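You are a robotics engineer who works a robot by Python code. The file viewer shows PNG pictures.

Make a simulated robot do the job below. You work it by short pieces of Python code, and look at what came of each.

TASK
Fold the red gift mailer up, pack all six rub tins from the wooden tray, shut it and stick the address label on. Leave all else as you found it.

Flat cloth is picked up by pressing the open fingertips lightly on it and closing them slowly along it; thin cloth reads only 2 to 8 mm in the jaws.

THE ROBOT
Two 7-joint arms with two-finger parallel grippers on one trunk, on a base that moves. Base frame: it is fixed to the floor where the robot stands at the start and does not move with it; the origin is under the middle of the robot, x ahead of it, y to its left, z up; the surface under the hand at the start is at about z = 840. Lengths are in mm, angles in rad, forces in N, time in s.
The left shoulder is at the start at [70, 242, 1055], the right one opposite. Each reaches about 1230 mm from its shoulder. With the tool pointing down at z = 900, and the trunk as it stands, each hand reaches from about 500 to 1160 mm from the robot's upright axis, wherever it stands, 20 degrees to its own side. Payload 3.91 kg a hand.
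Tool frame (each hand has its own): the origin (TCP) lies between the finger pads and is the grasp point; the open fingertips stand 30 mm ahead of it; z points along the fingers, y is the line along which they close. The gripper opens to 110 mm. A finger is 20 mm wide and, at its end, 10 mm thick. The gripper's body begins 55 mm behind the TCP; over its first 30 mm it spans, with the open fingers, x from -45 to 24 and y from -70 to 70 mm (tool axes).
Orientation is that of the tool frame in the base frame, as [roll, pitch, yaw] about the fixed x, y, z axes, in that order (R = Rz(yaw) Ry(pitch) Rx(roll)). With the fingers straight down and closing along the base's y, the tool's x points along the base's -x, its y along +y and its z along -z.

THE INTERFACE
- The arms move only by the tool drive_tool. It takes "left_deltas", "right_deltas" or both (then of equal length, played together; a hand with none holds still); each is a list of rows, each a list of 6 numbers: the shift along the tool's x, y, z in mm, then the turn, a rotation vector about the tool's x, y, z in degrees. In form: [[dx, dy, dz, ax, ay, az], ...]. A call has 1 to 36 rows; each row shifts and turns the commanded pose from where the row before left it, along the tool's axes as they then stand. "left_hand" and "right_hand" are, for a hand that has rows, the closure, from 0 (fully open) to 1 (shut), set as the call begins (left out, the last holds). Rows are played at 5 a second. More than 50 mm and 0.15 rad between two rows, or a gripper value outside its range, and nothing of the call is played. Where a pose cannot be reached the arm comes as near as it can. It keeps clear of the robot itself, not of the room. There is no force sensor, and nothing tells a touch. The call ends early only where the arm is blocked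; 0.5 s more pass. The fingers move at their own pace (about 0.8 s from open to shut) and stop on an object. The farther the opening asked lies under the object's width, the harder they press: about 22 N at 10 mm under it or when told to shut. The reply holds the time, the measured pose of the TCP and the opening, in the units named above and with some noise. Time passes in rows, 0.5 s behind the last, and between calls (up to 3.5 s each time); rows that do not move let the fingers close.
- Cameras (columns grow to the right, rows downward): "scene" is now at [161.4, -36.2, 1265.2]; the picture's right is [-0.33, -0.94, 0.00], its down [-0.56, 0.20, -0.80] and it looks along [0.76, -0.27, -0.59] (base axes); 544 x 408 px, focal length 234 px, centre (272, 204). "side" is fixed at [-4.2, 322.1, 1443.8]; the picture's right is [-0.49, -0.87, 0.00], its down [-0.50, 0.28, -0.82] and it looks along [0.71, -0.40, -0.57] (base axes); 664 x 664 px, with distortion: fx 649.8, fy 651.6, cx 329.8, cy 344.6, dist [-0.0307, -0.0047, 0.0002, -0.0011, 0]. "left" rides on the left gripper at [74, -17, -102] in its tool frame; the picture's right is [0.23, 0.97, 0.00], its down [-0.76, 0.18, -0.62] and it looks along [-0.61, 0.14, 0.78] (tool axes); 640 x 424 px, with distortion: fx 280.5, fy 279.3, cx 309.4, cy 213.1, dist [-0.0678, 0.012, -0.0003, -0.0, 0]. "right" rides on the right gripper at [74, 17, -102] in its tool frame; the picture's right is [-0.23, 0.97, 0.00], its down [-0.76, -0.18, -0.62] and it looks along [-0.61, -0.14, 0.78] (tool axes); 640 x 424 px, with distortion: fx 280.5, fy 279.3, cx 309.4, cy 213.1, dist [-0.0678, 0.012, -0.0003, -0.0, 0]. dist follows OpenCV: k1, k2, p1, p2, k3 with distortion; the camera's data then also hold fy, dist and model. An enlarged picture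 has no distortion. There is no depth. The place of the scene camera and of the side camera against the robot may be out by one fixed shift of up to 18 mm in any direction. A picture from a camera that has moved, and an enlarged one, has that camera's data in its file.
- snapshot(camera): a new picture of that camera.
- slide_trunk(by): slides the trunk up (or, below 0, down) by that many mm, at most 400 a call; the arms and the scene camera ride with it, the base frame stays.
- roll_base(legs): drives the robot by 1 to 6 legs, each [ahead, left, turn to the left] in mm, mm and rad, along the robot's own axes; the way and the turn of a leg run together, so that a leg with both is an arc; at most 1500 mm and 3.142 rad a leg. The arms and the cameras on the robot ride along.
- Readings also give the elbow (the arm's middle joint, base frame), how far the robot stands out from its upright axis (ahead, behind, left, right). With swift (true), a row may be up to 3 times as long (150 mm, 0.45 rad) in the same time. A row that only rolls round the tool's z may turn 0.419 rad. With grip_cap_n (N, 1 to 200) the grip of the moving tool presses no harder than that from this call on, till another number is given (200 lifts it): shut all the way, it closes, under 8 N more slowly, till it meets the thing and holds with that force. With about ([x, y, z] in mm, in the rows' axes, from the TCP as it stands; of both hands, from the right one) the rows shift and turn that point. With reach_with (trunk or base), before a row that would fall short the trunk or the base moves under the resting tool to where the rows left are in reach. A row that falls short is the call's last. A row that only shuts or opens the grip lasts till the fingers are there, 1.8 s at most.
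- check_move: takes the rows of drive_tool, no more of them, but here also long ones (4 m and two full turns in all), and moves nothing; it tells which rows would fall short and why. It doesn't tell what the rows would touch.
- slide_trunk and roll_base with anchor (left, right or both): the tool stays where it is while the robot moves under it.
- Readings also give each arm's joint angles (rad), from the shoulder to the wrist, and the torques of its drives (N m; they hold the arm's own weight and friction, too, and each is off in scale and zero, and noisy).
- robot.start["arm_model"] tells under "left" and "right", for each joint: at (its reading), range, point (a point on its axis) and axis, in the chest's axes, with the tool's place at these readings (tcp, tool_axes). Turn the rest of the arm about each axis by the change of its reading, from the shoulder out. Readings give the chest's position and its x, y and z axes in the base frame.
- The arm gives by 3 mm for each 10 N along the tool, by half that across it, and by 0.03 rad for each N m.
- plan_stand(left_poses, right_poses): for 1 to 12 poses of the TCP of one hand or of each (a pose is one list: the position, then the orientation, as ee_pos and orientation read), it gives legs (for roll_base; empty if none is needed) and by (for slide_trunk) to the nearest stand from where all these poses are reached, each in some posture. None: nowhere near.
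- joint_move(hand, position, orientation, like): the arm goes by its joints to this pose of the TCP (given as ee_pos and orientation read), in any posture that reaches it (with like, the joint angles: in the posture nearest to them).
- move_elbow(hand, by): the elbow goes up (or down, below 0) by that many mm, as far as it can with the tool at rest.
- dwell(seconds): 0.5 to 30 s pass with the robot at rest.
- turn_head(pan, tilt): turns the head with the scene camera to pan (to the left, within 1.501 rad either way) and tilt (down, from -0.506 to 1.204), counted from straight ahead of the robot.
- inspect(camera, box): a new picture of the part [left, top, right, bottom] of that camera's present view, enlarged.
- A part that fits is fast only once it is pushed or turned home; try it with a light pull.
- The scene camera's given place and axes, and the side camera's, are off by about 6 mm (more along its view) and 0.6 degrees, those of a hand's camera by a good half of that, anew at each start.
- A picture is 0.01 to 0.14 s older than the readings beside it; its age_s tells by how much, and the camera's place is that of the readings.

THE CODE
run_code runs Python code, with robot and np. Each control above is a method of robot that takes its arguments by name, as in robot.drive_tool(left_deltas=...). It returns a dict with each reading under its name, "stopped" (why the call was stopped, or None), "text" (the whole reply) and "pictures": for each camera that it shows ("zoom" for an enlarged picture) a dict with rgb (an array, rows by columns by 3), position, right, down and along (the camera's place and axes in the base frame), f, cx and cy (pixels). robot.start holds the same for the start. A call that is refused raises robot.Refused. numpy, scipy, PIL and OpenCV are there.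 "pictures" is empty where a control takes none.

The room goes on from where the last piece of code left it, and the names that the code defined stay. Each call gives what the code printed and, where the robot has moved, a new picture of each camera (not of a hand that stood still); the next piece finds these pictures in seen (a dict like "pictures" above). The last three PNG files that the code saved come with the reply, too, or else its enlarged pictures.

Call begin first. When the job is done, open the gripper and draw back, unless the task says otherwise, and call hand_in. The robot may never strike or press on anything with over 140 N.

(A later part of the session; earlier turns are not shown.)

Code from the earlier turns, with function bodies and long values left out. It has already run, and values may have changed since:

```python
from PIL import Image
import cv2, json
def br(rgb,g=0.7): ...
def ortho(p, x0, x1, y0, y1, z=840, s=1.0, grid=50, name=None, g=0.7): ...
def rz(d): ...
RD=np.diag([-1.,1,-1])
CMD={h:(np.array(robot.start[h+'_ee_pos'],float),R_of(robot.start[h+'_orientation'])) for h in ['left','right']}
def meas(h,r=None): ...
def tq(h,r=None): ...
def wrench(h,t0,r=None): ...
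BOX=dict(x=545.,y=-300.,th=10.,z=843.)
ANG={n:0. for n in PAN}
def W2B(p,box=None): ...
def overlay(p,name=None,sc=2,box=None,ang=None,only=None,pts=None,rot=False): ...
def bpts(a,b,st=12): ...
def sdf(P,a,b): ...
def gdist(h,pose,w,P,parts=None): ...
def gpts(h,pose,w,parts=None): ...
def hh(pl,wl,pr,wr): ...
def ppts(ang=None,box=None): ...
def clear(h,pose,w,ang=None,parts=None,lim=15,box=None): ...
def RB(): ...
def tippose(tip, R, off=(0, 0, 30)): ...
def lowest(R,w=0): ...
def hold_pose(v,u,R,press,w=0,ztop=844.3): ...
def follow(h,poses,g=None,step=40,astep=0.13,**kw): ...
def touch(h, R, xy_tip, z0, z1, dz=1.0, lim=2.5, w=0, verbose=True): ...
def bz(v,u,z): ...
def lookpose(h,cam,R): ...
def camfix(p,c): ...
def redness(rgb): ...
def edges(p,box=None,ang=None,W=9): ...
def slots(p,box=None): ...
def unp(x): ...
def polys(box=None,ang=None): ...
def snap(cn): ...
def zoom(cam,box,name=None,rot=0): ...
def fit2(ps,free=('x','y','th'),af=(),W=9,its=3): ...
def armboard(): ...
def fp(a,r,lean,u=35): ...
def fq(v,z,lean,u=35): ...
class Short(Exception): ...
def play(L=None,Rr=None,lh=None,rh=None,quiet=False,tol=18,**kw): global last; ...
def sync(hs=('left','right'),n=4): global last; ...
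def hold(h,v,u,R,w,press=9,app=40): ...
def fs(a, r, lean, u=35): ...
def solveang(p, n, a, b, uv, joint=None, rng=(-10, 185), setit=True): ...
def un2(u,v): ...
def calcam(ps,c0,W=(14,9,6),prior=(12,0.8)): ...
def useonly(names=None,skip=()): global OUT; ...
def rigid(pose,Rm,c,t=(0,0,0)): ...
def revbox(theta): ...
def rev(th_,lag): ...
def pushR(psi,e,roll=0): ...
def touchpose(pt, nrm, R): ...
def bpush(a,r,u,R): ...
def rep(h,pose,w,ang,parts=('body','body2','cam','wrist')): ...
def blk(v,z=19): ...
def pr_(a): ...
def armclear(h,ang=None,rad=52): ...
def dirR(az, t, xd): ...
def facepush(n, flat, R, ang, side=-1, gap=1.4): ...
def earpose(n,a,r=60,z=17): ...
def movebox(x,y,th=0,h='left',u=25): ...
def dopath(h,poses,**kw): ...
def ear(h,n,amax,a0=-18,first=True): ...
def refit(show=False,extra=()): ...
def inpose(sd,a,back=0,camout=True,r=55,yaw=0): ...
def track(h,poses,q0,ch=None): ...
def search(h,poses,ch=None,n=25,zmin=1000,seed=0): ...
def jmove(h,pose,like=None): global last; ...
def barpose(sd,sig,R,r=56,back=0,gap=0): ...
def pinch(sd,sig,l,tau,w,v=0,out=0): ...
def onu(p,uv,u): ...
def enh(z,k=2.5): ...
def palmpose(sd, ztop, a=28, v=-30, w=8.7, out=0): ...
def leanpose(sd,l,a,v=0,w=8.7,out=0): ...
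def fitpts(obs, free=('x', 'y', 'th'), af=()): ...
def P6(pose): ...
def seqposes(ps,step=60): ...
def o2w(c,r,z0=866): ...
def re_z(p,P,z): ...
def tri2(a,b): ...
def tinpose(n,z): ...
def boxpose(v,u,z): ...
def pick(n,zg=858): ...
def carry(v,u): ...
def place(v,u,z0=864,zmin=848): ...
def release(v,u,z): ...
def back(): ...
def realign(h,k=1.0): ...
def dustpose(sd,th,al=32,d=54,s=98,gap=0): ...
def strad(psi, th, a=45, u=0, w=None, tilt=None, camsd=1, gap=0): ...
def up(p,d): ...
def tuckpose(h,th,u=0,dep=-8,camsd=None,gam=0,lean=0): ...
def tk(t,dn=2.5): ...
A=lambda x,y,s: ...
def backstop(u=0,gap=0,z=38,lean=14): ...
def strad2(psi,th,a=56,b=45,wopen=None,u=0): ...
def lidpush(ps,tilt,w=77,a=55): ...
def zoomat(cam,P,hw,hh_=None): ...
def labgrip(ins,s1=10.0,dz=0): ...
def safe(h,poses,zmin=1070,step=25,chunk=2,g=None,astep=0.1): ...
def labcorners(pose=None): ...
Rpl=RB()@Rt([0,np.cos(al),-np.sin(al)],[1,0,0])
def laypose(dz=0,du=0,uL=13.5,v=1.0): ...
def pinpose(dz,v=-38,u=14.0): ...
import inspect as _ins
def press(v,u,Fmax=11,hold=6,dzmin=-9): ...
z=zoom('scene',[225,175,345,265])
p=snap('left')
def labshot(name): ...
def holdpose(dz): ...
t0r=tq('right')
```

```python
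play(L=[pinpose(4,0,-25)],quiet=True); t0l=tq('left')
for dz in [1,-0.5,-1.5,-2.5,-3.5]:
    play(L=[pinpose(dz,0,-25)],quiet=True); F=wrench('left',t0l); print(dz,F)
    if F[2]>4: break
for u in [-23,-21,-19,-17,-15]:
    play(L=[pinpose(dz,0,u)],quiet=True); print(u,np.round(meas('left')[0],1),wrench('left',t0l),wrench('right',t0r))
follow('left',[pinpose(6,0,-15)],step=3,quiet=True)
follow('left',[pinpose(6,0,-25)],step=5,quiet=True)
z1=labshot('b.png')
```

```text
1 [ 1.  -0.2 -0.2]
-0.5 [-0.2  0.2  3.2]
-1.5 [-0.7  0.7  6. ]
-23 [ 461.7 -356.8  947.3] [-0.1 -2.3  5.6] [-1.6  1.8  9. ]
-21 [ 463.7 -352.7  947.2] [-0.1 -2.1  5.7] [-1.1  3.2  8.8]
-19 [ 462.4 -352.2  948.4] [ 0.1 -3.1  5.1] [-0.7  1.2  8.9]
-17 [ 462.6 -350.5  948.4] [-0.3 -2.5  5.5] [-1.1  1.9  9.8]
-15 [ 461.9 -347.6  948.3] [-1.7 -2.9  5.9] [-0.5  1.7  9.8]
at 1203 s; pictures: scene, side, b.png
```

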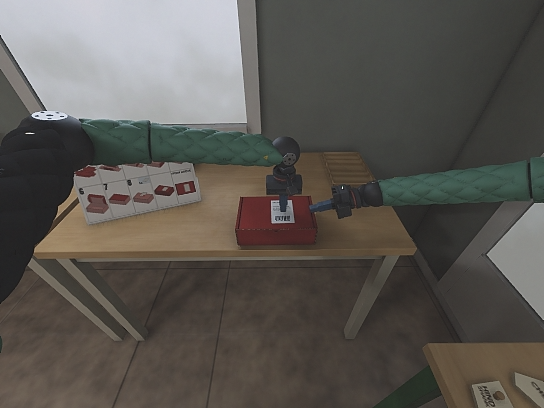

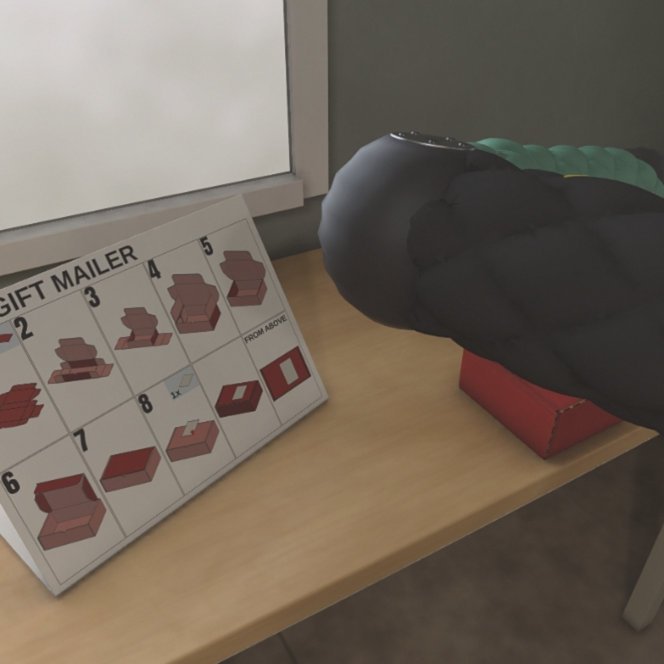

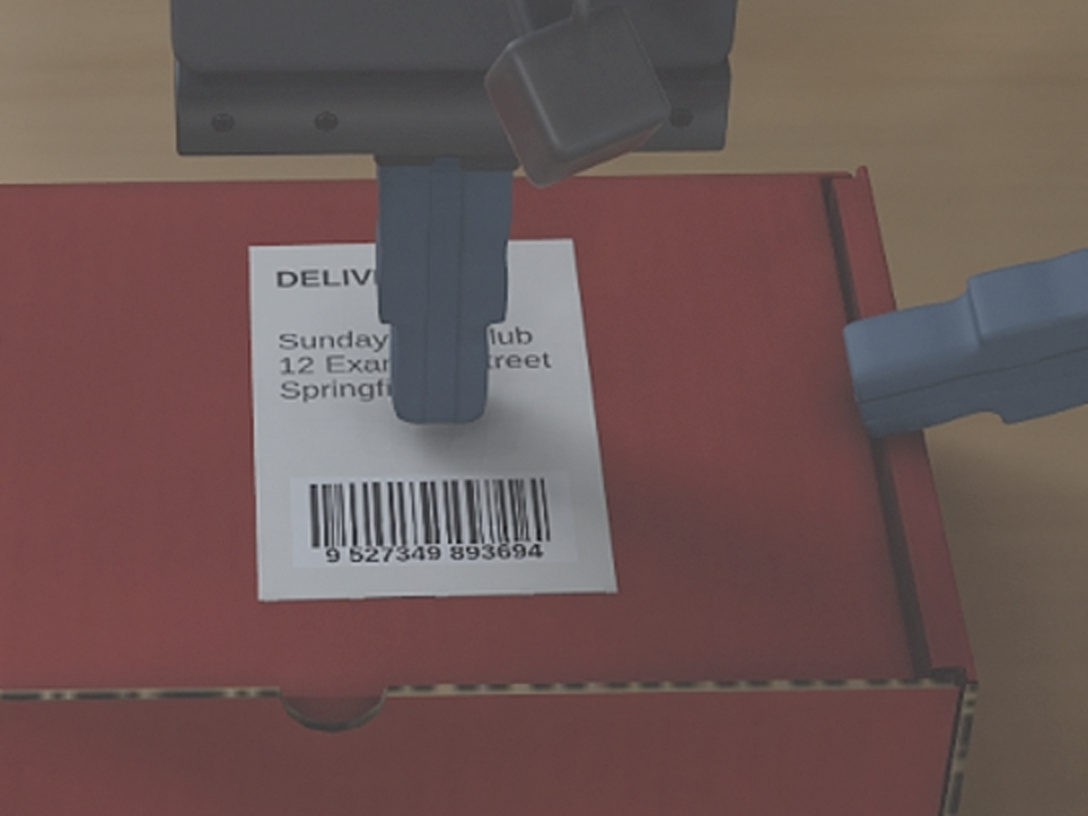

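```python
def dzv(v): return -3.0+ (v/44.0)*1.4 -0.3
for u,(va,vb) in [(-23,(-44,44)),(-1,(44,-44)),(-45,(-44,44))]:
    safe('left',[pinpose(6,va,u)],step=15,chunk=6)
    play(L=[pinpose(4,va,u)],quiet=True); t0l=tq('left')
    follow('left',[pinpose(dzv(va),va,u)],step=2,quiet=True); F0=wrench('left',t0l)
    follow('left',[pinpose(dzv(vb),vb,u)],step=5,quiet=True); print(u,F0,wrench('left',t0l),wrench('right',t0r))
    follow('left',[pinpose(6,vb,u)],step=3,quiet=True)
safe('left',[pinpose(40,20,-20)],step=15,chunk=6)
safe('right',[holdpose(10)],step=4); safe('right',[up(holdpose(10),40)],step=15)
z1=labshot('b.png')
```

```text
left [ 418.9 -354.4  954.1] err [ 0.4  0.1 -0.9] [ 0.  -0.1 -0.2] w 0.0 elbow [272.9, 116.5, 1270.4]
-23 [-1.5  1.3 11.4] [-5.6 -0.8  6.2] [5.2 2.8 9.5]
left [ 506.2 -332.4  954.9] err [-0.2 -0.3 -0.1] [ 0.1 -0.1 -0.2] w 0.0 elbow [279.0, 107.9, 1266.9]
-1 [-0.7  0.4  5.1] [ 7.2 -0.4 13.5] [ 0.1  1.4 10.7]
left [ 418.2 -377.8  953.5] err [-0.4 -1.3 -1.5] [ 0.1  0.1 -0.2] w 0.0 elbow [281.4, 94.1, 1268.0]
-45 [-1.7  1.1 11.8] [-5.4  0.4  8.4] [ 3.1  0.3 11.2]
left [ 482.6 -352.2  989.3] err [ 0.1 -1.   0.3] [ 0.1 -0.1 -0.3] w 0.0 elbow [280.3, 99.3, 1281.8]
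right [ 464.5 -477.6  947.8] err [ 1.6  1.1 -0.5] [0.2 0.2 0. ] w 0.2 elbow [146.5, -954.7, 1273.2]
right [ 503.8 -437.   987.5] err [ 0.9  1.7 -0.8] [0.2 0.2 0. ] w 0.2 elbow [173.2, -924.7, 1288.0]
at 1232 s; pictures: scene, right, left, side, b.png
```

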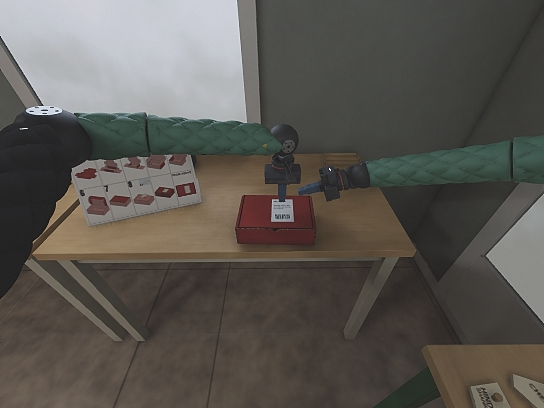

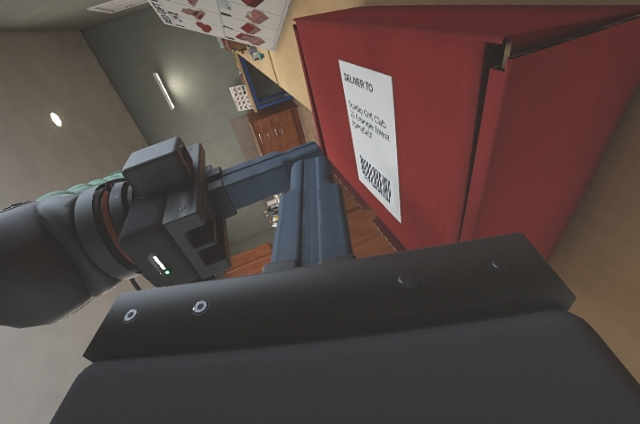

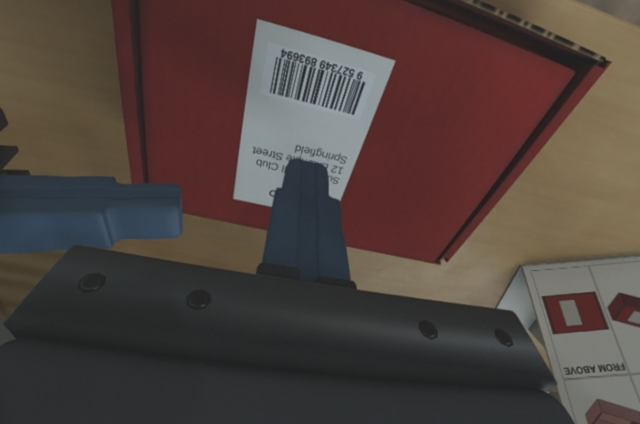

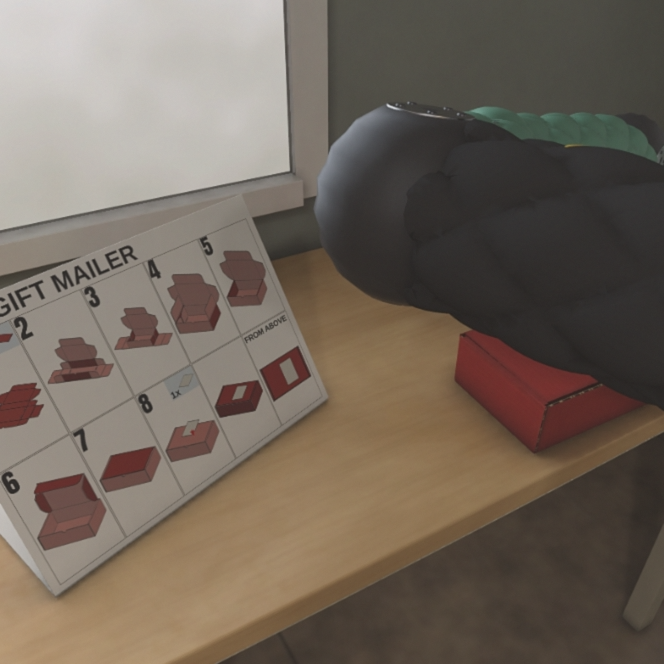

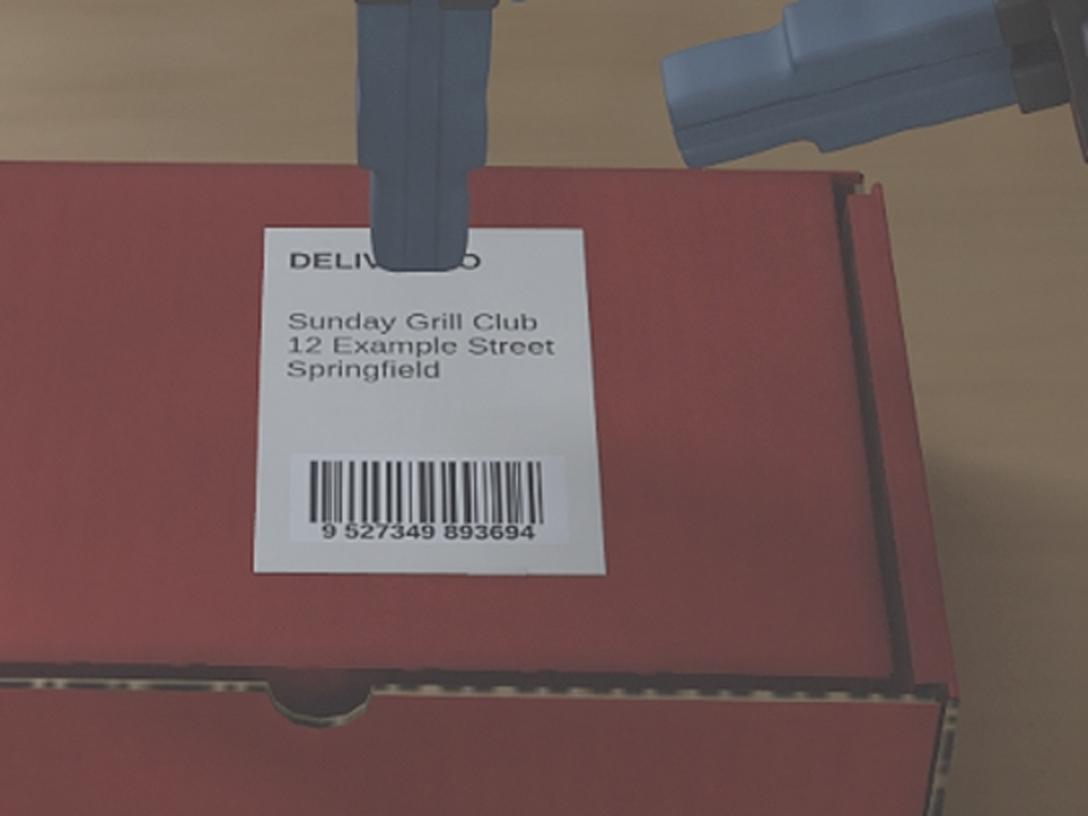

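```python
print(BOX)
try: print(ANG)
except Exception as e: print(e)
safe('right',[(np.array([503.,-500,1000]),Rpl)],step=20)
safe('left',[pinpose(110,0,0)],step=20)
p=snap('left'); overlay(p,'a.png',sc=2)
z=zoom('scene',[225,185,325,260]); overlay(z,'b.png',sc=2,only=[])
p=snap('right'); overlay(p,'c.png',sc=2,only=[])
```

```text
{'x': 462.4, 'y': -331.3, 'th': 0.2, 'z': 841.75}
{'base': 0.0, 'F': 89, 'B': 89.5, 'eFL': 90, 'eBL': 90, 'SL': 90, 'TL': 90, 'IL': 90, 'eFR': 90, 'eBR': 90, 'SR': 90, 'TR': 90, 'IR': 90, 'lid': 90.5, 'tuck': 90, 'DL': 88, 'DR': 88}
right [ 502.7 -500.2 1001.1] err [-0.3 -0.2  1.1] [0.2 0.2 0. ] w 0.2 elbow [146.9, -956.0, 1296.7]
left [ 462.4 -332.9 1059.7] err [ 0.  -1.6  0.7] [-0.  -0.1 -0.3] w 0.0 elbow [264.5, 128.2, 1318.6]
at 1236 s; pictures: scene, right, left, side, a.png, b.png, c.png
```

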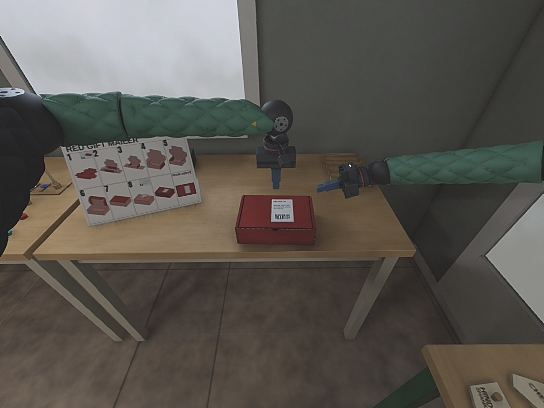

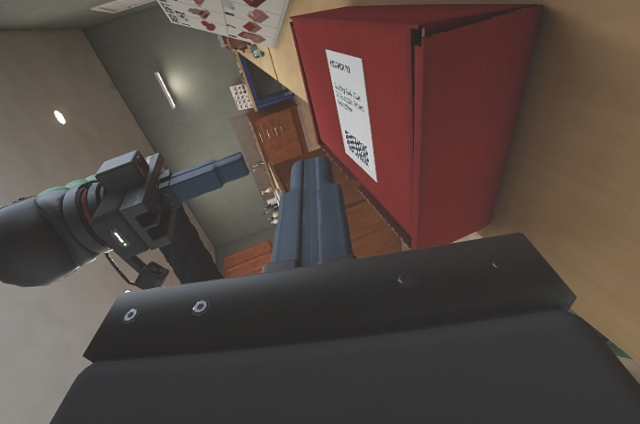

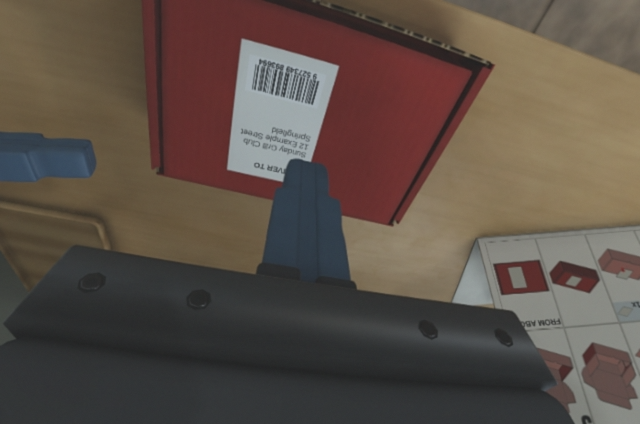

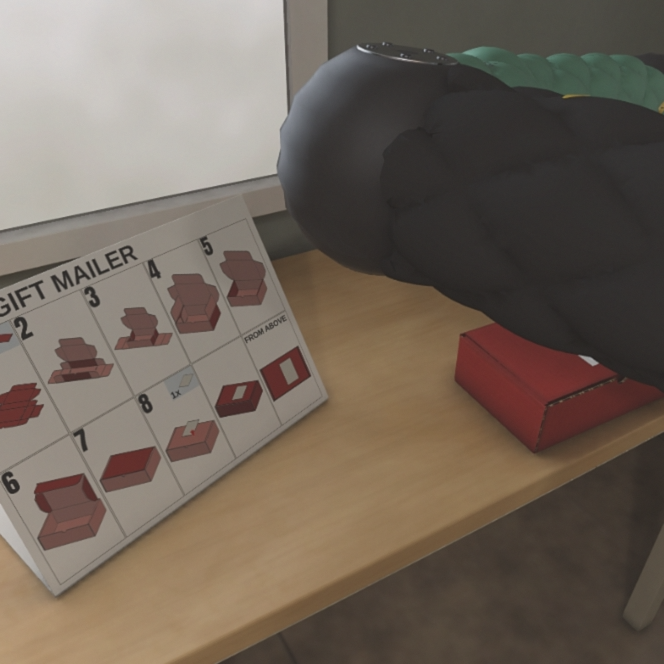

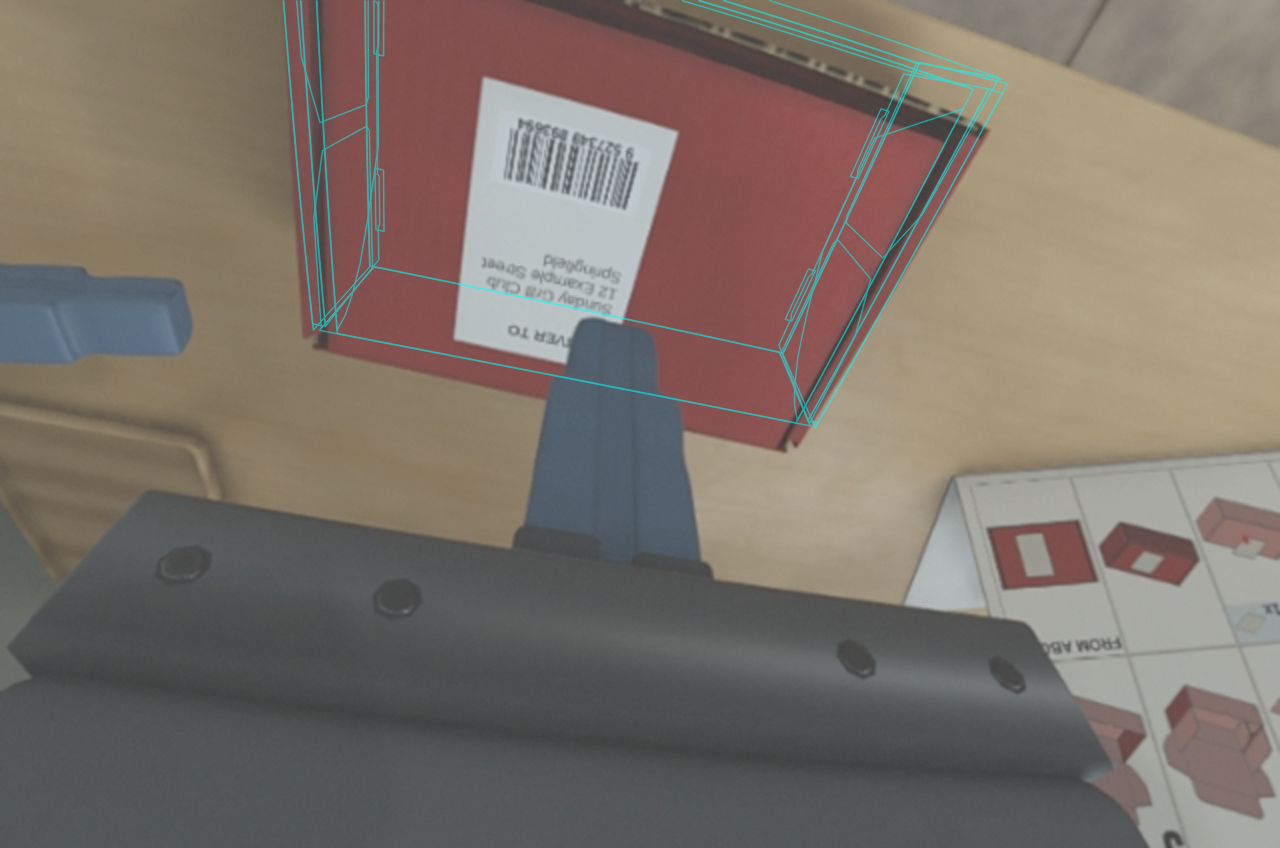

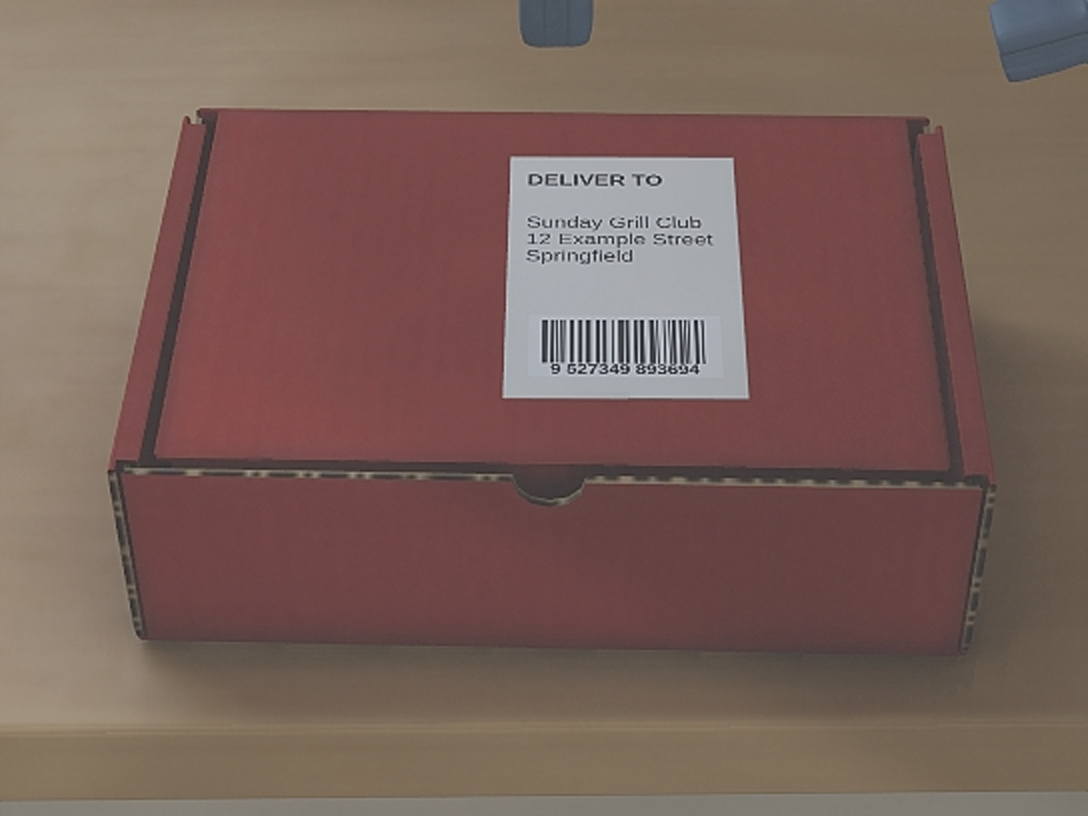

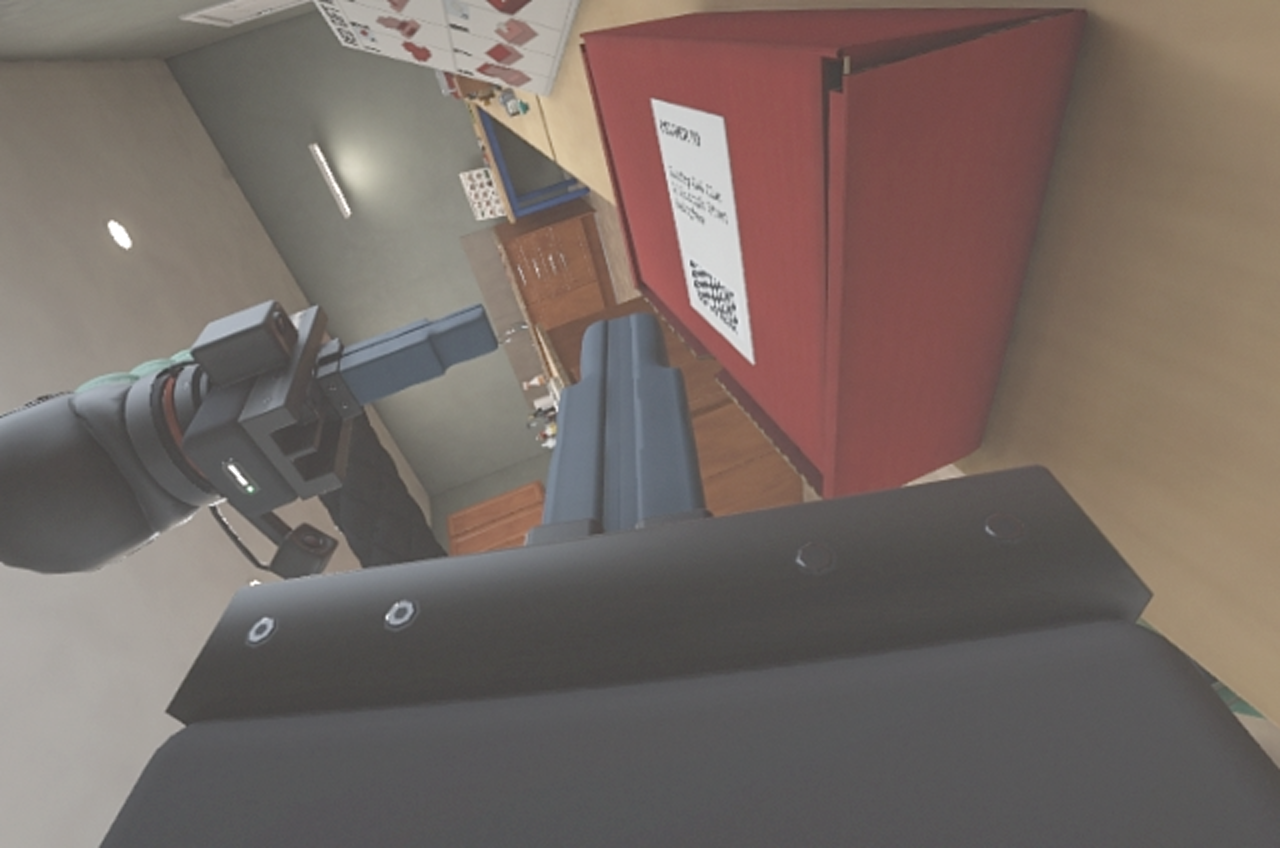

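```python
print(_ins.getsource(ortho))
safe('left',[pinpose(100,-70,-20)],step=20)
p=snap('left'); pL=p
o=ortho(p,360,580,-490,-170,919.5,4,True)
print(type(o), getattr(o,'shape',None))
Image.fromarray(o).save('a.png')
best=dict(BOX); best.update(x=470.5,y=-329.5,th=-2.0)
A=dict(ANG); A.update(B=84.5,lid=95.5)
overlay(p,'b.png',sc=2,box=best,ang=A,only=['F','B','SL','SR','TL','TR','lid'])
```

```text
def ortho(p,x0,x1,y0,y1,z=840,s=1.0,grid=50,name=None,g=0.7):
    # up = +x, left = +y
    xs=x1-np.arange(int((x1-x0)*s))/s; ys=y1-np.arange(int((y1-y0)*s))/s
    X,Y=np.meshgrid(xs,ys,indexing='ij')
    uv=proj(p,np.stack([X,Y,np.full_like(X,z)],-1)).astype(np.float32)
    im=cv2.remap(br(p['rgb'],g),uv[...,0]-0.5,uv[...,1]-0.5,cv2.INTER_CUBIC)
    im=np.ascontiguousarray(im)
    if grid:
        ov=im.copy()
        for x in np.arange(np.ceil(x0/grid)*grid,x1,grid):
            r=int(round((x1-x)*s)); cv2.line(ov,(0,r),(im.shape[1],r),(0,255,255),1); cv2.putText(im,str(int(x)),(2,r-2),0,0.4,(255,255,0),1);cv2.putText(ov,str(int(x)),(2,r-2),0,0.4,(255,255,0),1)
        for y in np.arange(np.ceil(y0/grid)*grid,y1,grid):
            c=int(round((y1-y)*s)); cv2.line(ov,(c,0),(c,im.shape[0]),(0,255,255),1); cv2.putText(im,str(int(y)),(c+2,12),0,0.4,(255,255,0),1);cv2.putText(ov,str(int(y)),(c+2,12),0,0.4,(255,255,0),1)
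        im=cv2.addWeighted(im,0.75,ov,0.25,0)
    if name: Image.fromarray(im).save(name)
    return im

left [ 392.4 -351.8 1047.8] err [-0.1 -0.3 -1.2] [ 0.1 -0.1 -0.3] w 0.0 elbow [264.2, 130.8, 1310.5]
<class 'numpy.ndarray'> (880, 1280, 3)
at 1238 s; pictures: scene, left, side, a.png, b.png
```

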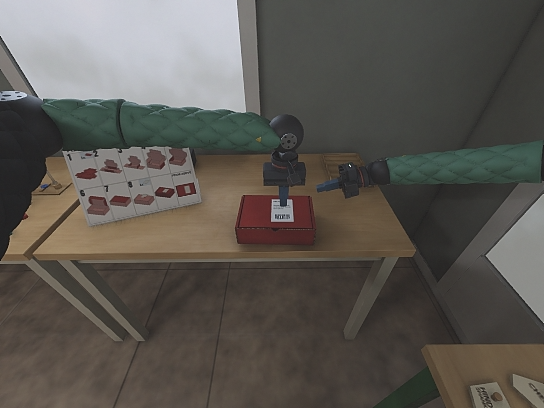

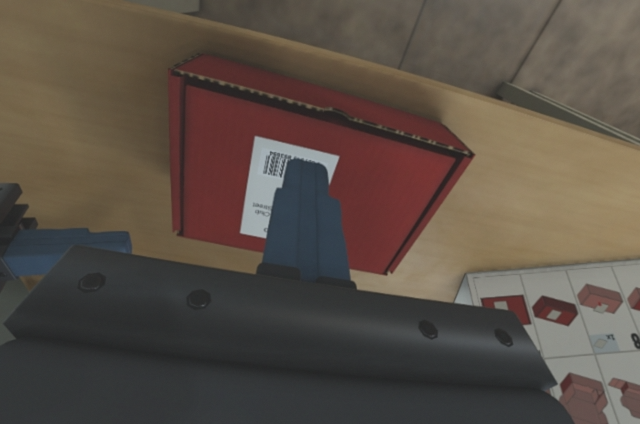

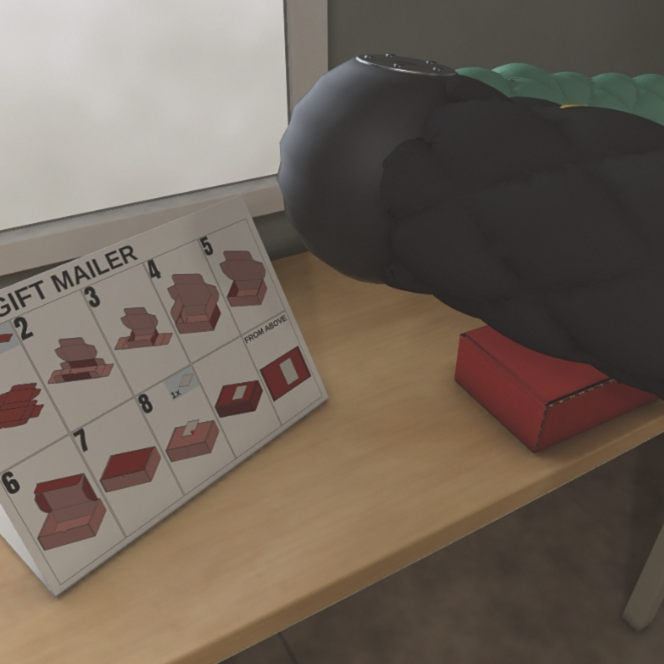

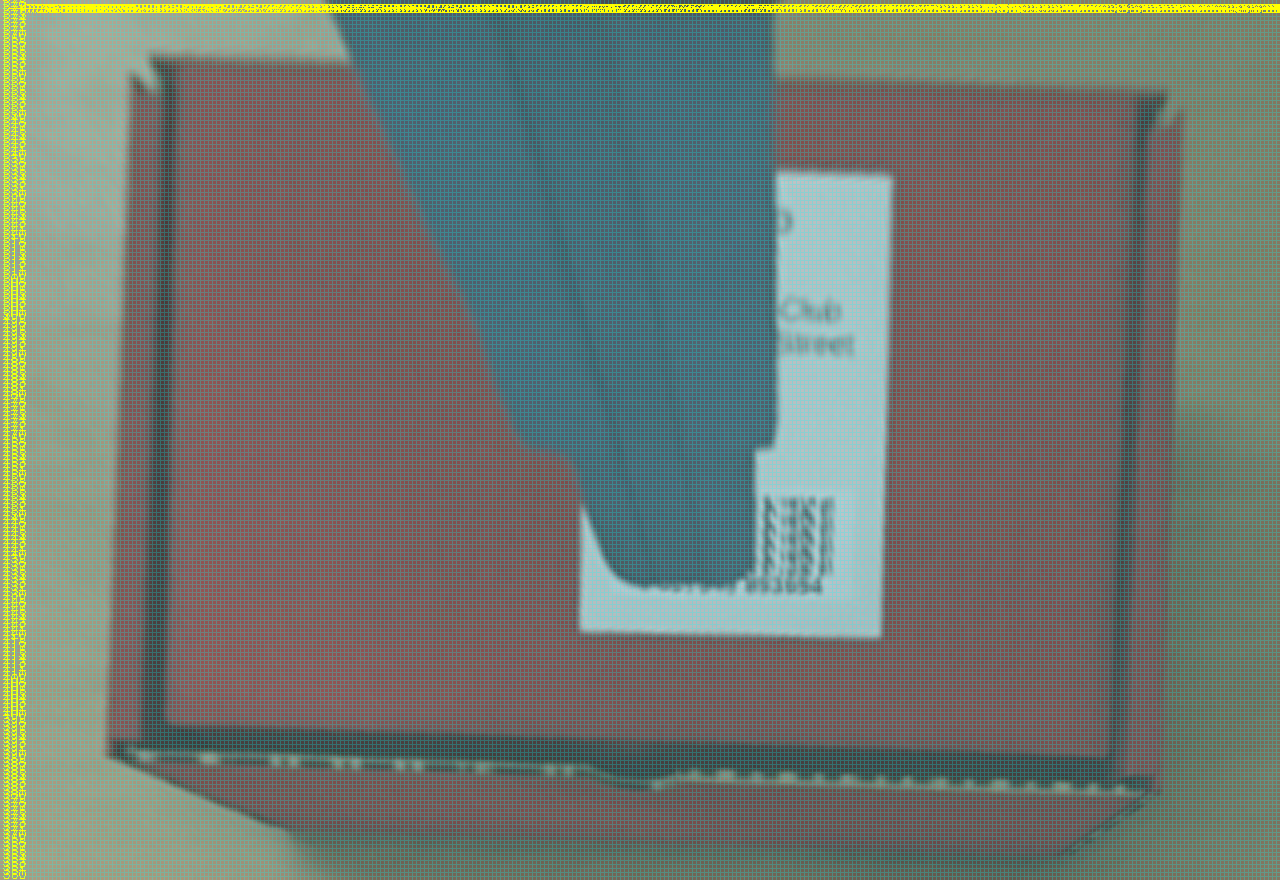

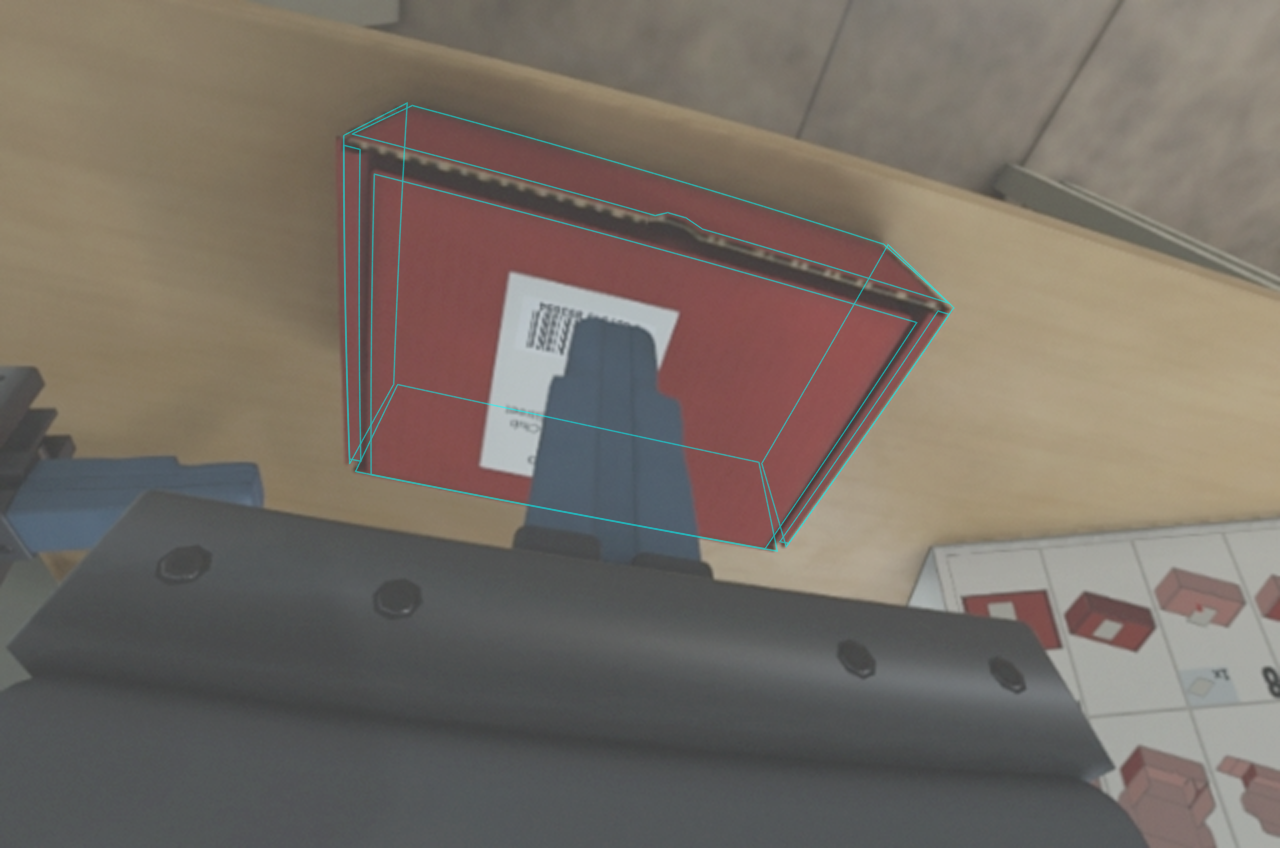

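```python
BOX.update(x=471.5,y=-331.2,th=-2.0)
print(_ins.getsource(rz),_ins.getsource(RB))
Rq=RB()@np.linalg.inv(rz(0.2))@Rpl
print(np.round(Rq,3))
def backpose(v,z=903,u=-70): return tippose(bz(v+10,u,z),Rq)     # v = place of the finger's front side
def frontpose(v,z=858,u=-95): return tippose(bz(v-10,u,z),RB()@RD) # v = place of the finger's rear side
safe('right',[backpose(104,985,-100)],step=20)
safe('right',[backpose(104,945,-70)],step=15)
safe('left',[frontpose(-94,945)],step=20)
safe('left',[frontpose(-94,858)],step=12)
safe('right',[backpose(102,903,-70)],step=8)
z=zoom('scene',[225,175,345,265]); overlay(z,'b.png',sc=2,only=[])
```

```text
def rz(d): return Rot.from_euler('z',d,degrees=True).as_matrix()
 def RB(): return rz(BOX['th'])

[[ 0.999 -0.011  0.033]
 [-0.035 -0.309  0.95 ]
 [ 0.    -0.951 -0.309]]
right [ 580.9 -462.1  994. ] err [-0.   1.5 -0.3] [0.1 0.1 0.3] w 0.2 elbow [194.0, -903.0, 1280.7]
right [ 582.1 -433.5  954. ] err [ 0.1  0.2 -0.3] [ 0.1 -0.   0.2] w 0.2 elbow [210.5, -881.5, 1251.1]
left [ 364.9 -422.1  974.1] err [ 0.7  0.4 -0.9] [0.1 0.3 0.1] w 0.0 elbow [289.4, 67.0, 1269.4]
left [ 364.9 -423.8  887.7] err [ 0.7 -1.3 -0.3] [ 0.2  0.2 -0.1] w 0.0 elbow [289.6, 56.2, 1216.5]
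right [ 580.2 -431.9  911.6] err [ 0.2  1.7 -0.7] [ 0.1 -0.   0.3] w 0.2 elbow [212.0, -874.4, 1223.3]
at 1251 s; pictures: scene, right, left, side, b.png
```

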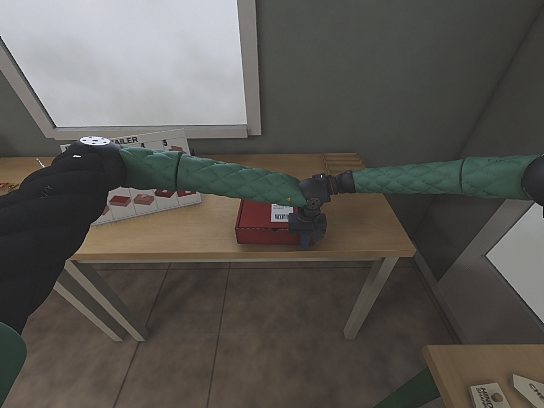

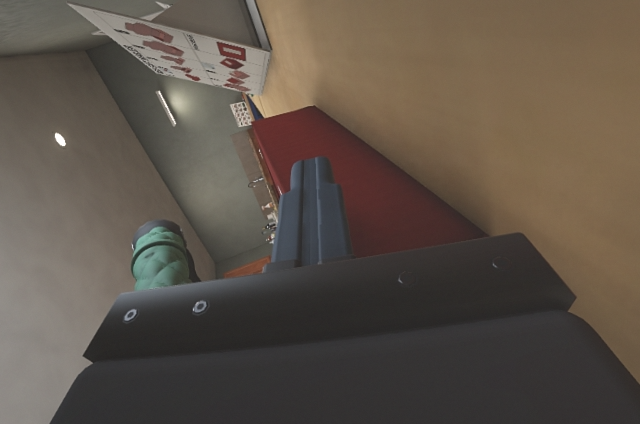

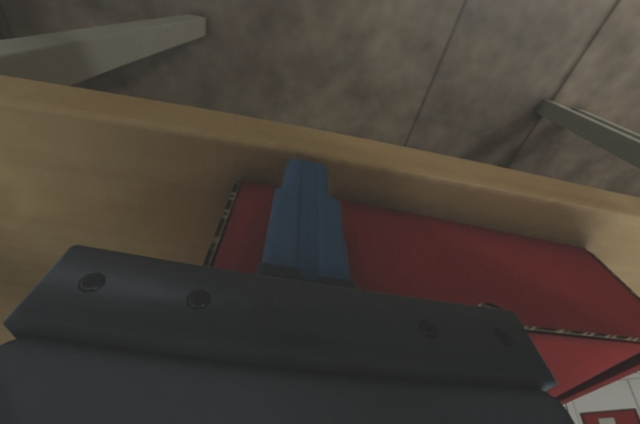

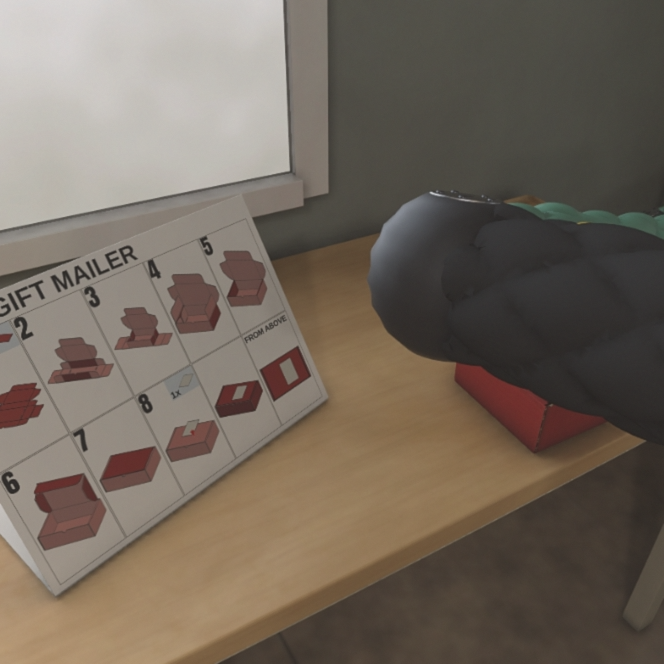

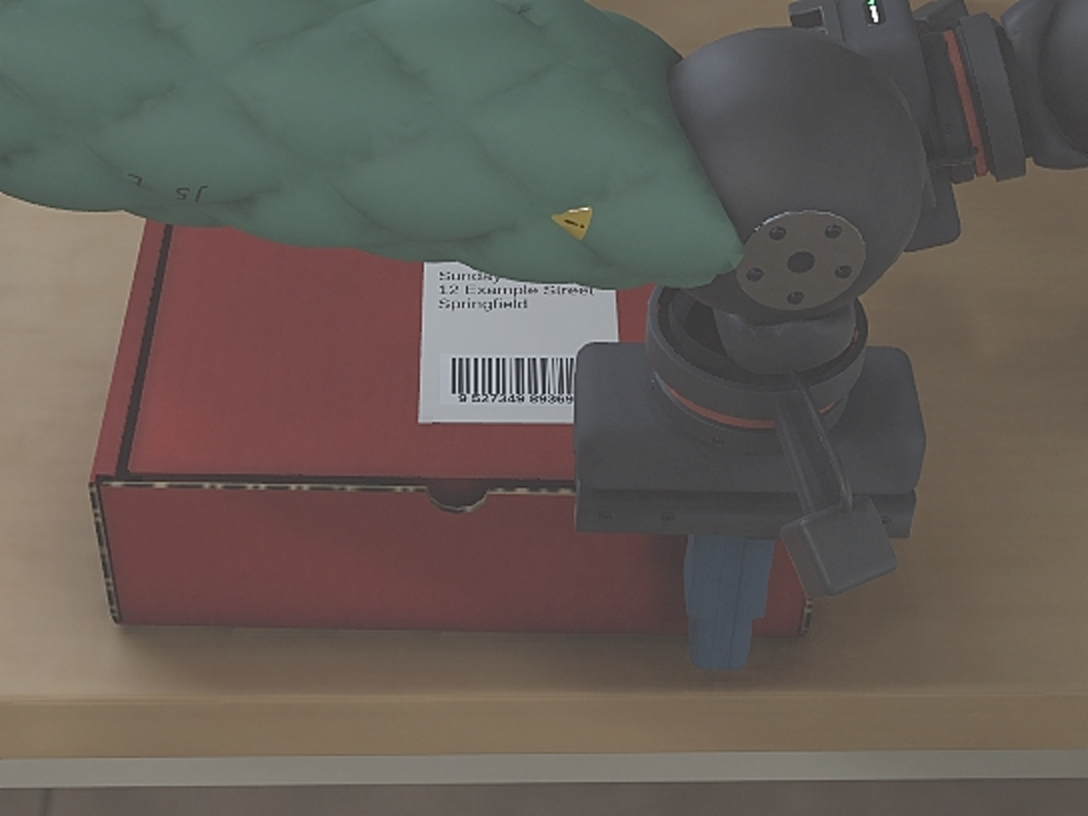

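```python
play(L=[frontpose(-90)],Rr=[backpose(97)],quiet=True)
t0l=tq('left'); t0r=tq('right')
play(L=[frontpose(-88),frontpose(-86)],quiet=True); print(wrench('left',t0l))
for v in [94,92,90,88,86,84,82,80,78]:
    play(Rr=[backpose(v)],quiet=True); Fl=wrench('left',t0l); Fr=wrench('right',t0r)
    print(v,np.round(W2B(meas('right')[0])[0]-10,1),np.round(W2B(meas('left')[0])[0]+10,1),Fl,Fr)
    if (Fr[0]-Fl[0])/2>7: break
z=zoom('scene',[225,175,345,265]); overlay(z,'b.png',sc=2,only=[])
```

```text
[-0.1 -0.3 -1.1]
94 94.4 -86.6 [ 0.2 -0.4 -0.3] [-0.3  0.7  0.7]
92 93.8 -86.5 [-1.2 -0.4 -0.3] [1.8 1.1 1.3]
90 90.2 -86.6 [-1.  -0.2 -0. ] [2.4 0.5 0.2]
88 88.3 -86.7 [-1.6 -0.1 -0.2] [3.  0.7 0.9]
86 85.7 -86.8 [-1.8 -0.2 -0.5] [ 3.5 -0.7  2.6]
84 85.0 -87.1 [-3.3  0.5 -0.4] [ 4.5 -1.6  1.3]
82 84.0 -88.7 [-5.7  0.5 -0.6] [ 6.7 -2.1  0.6]
80 84.4 -89.0 [-9.1  0.8  0.3] [10.5 -1.5  1.4]
at 1257 s; pictures: scene, right, left, side, b.png
```

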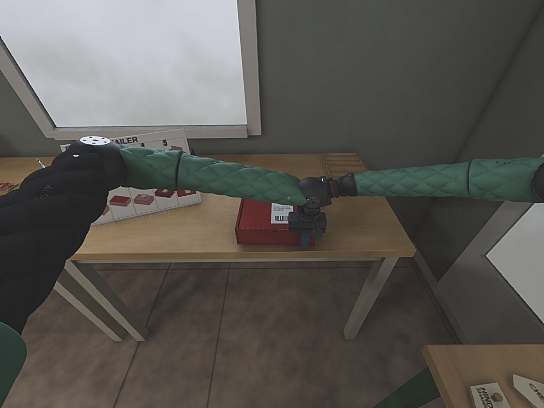

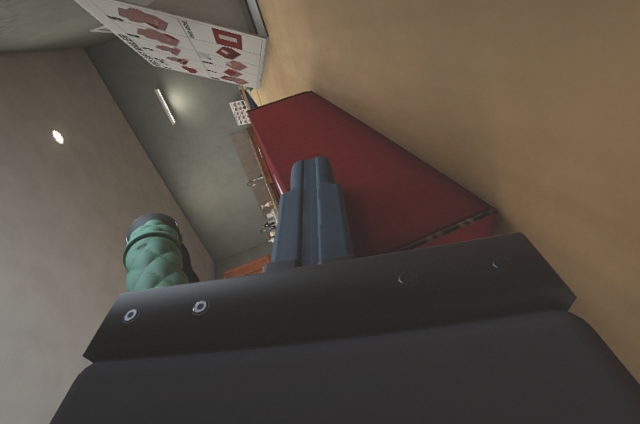

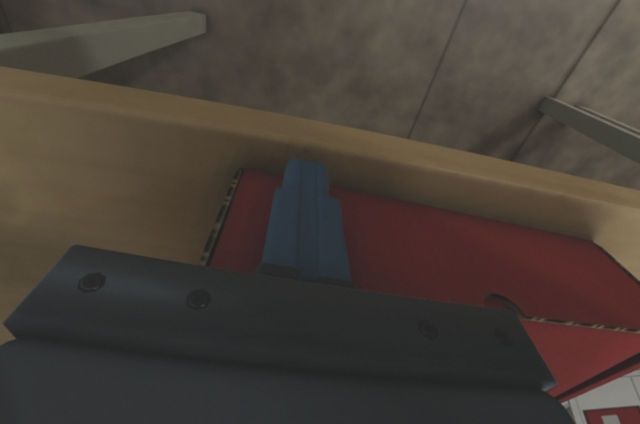

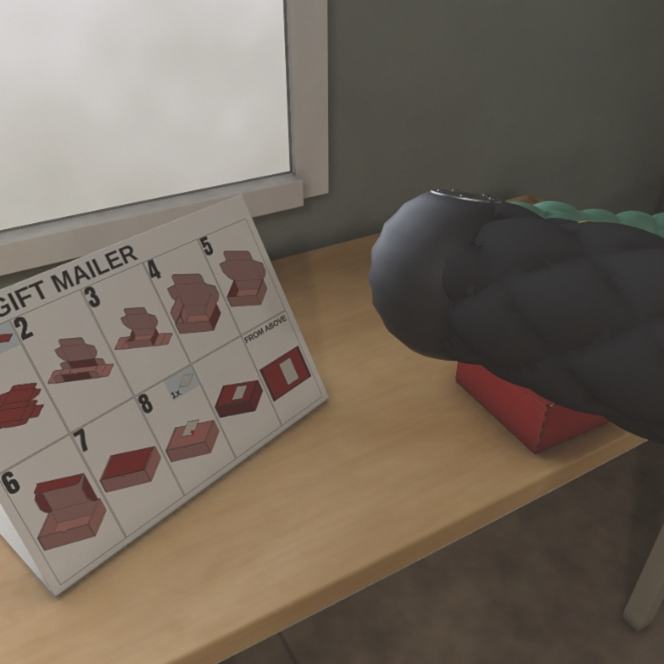

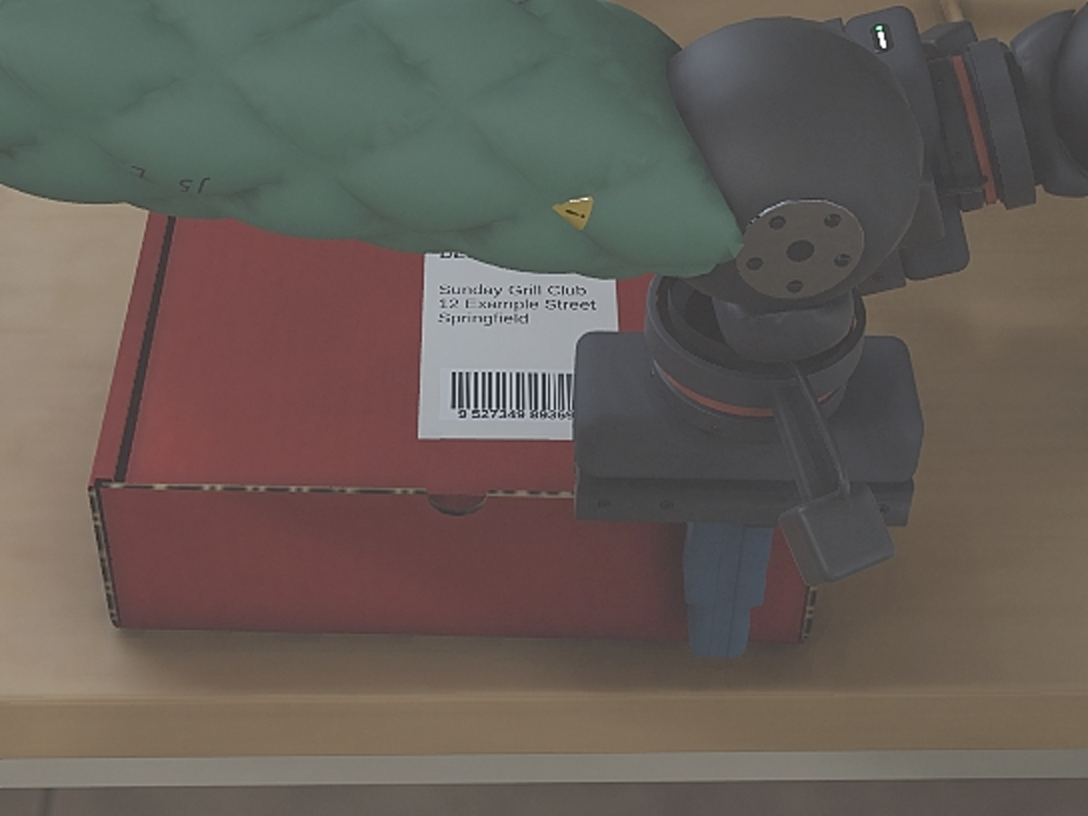

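```python
play(L=[frontpose(-86)]*3+[frontpose(-87),frontpose(-89),frontpose(-92),frontpose(-97)],Rr=[backpose(v) for v in (80,80,82,85,88,93,100)],quiet=True)
safe('left',[frontpose(-99,945)],step=15)
safe('right',[backpose(102,945,-75)],step=12)
safe('right',[backpose(60,990,-160)],step=20)
safe('left',[pinpose(100,-70,20)],step=20)
p=snap('left')
o=ortho(p,360,580,-490,-170,919.5,4,0); Image.fromarray(o).save('a.png')
z=zoom('scene',[225,185,325,260]); overlay(z,'b.png',sc=2,only=[])
p=snap('right'); overlay(p,'c.png',sc=2,only=[])
```

```text
left [ 359.  -422.4  974.3] err [-0.3 -0.1 -0.7] [ 0.3  0.2 -0.1] w 0.0 elbow [291.8, 68.9, 1263.1]
right [ 580.8 -437.   954.7] err [1.  1.6 0.4] [0.2 0.1 0.2] w 0.2 elbow [204.9, -885.3, 1241.6]
right [ 535.9 -522.1  998.1] err [ 1.  -0.  -1.2] [0.2 0.1 0.2] w 0.2 elbow [141.1, -957.4, 1274.7]
left [ 403.  -308.4 1048.1] err [ 0.8  0.4 -0.9] [ 0.2  0.3 -0.1] w 0.0 elbow [250.1, 169.2, 1300.2]
at 1269 s; pictures: scene, right, left, side, a.png, b.png, c.png
```

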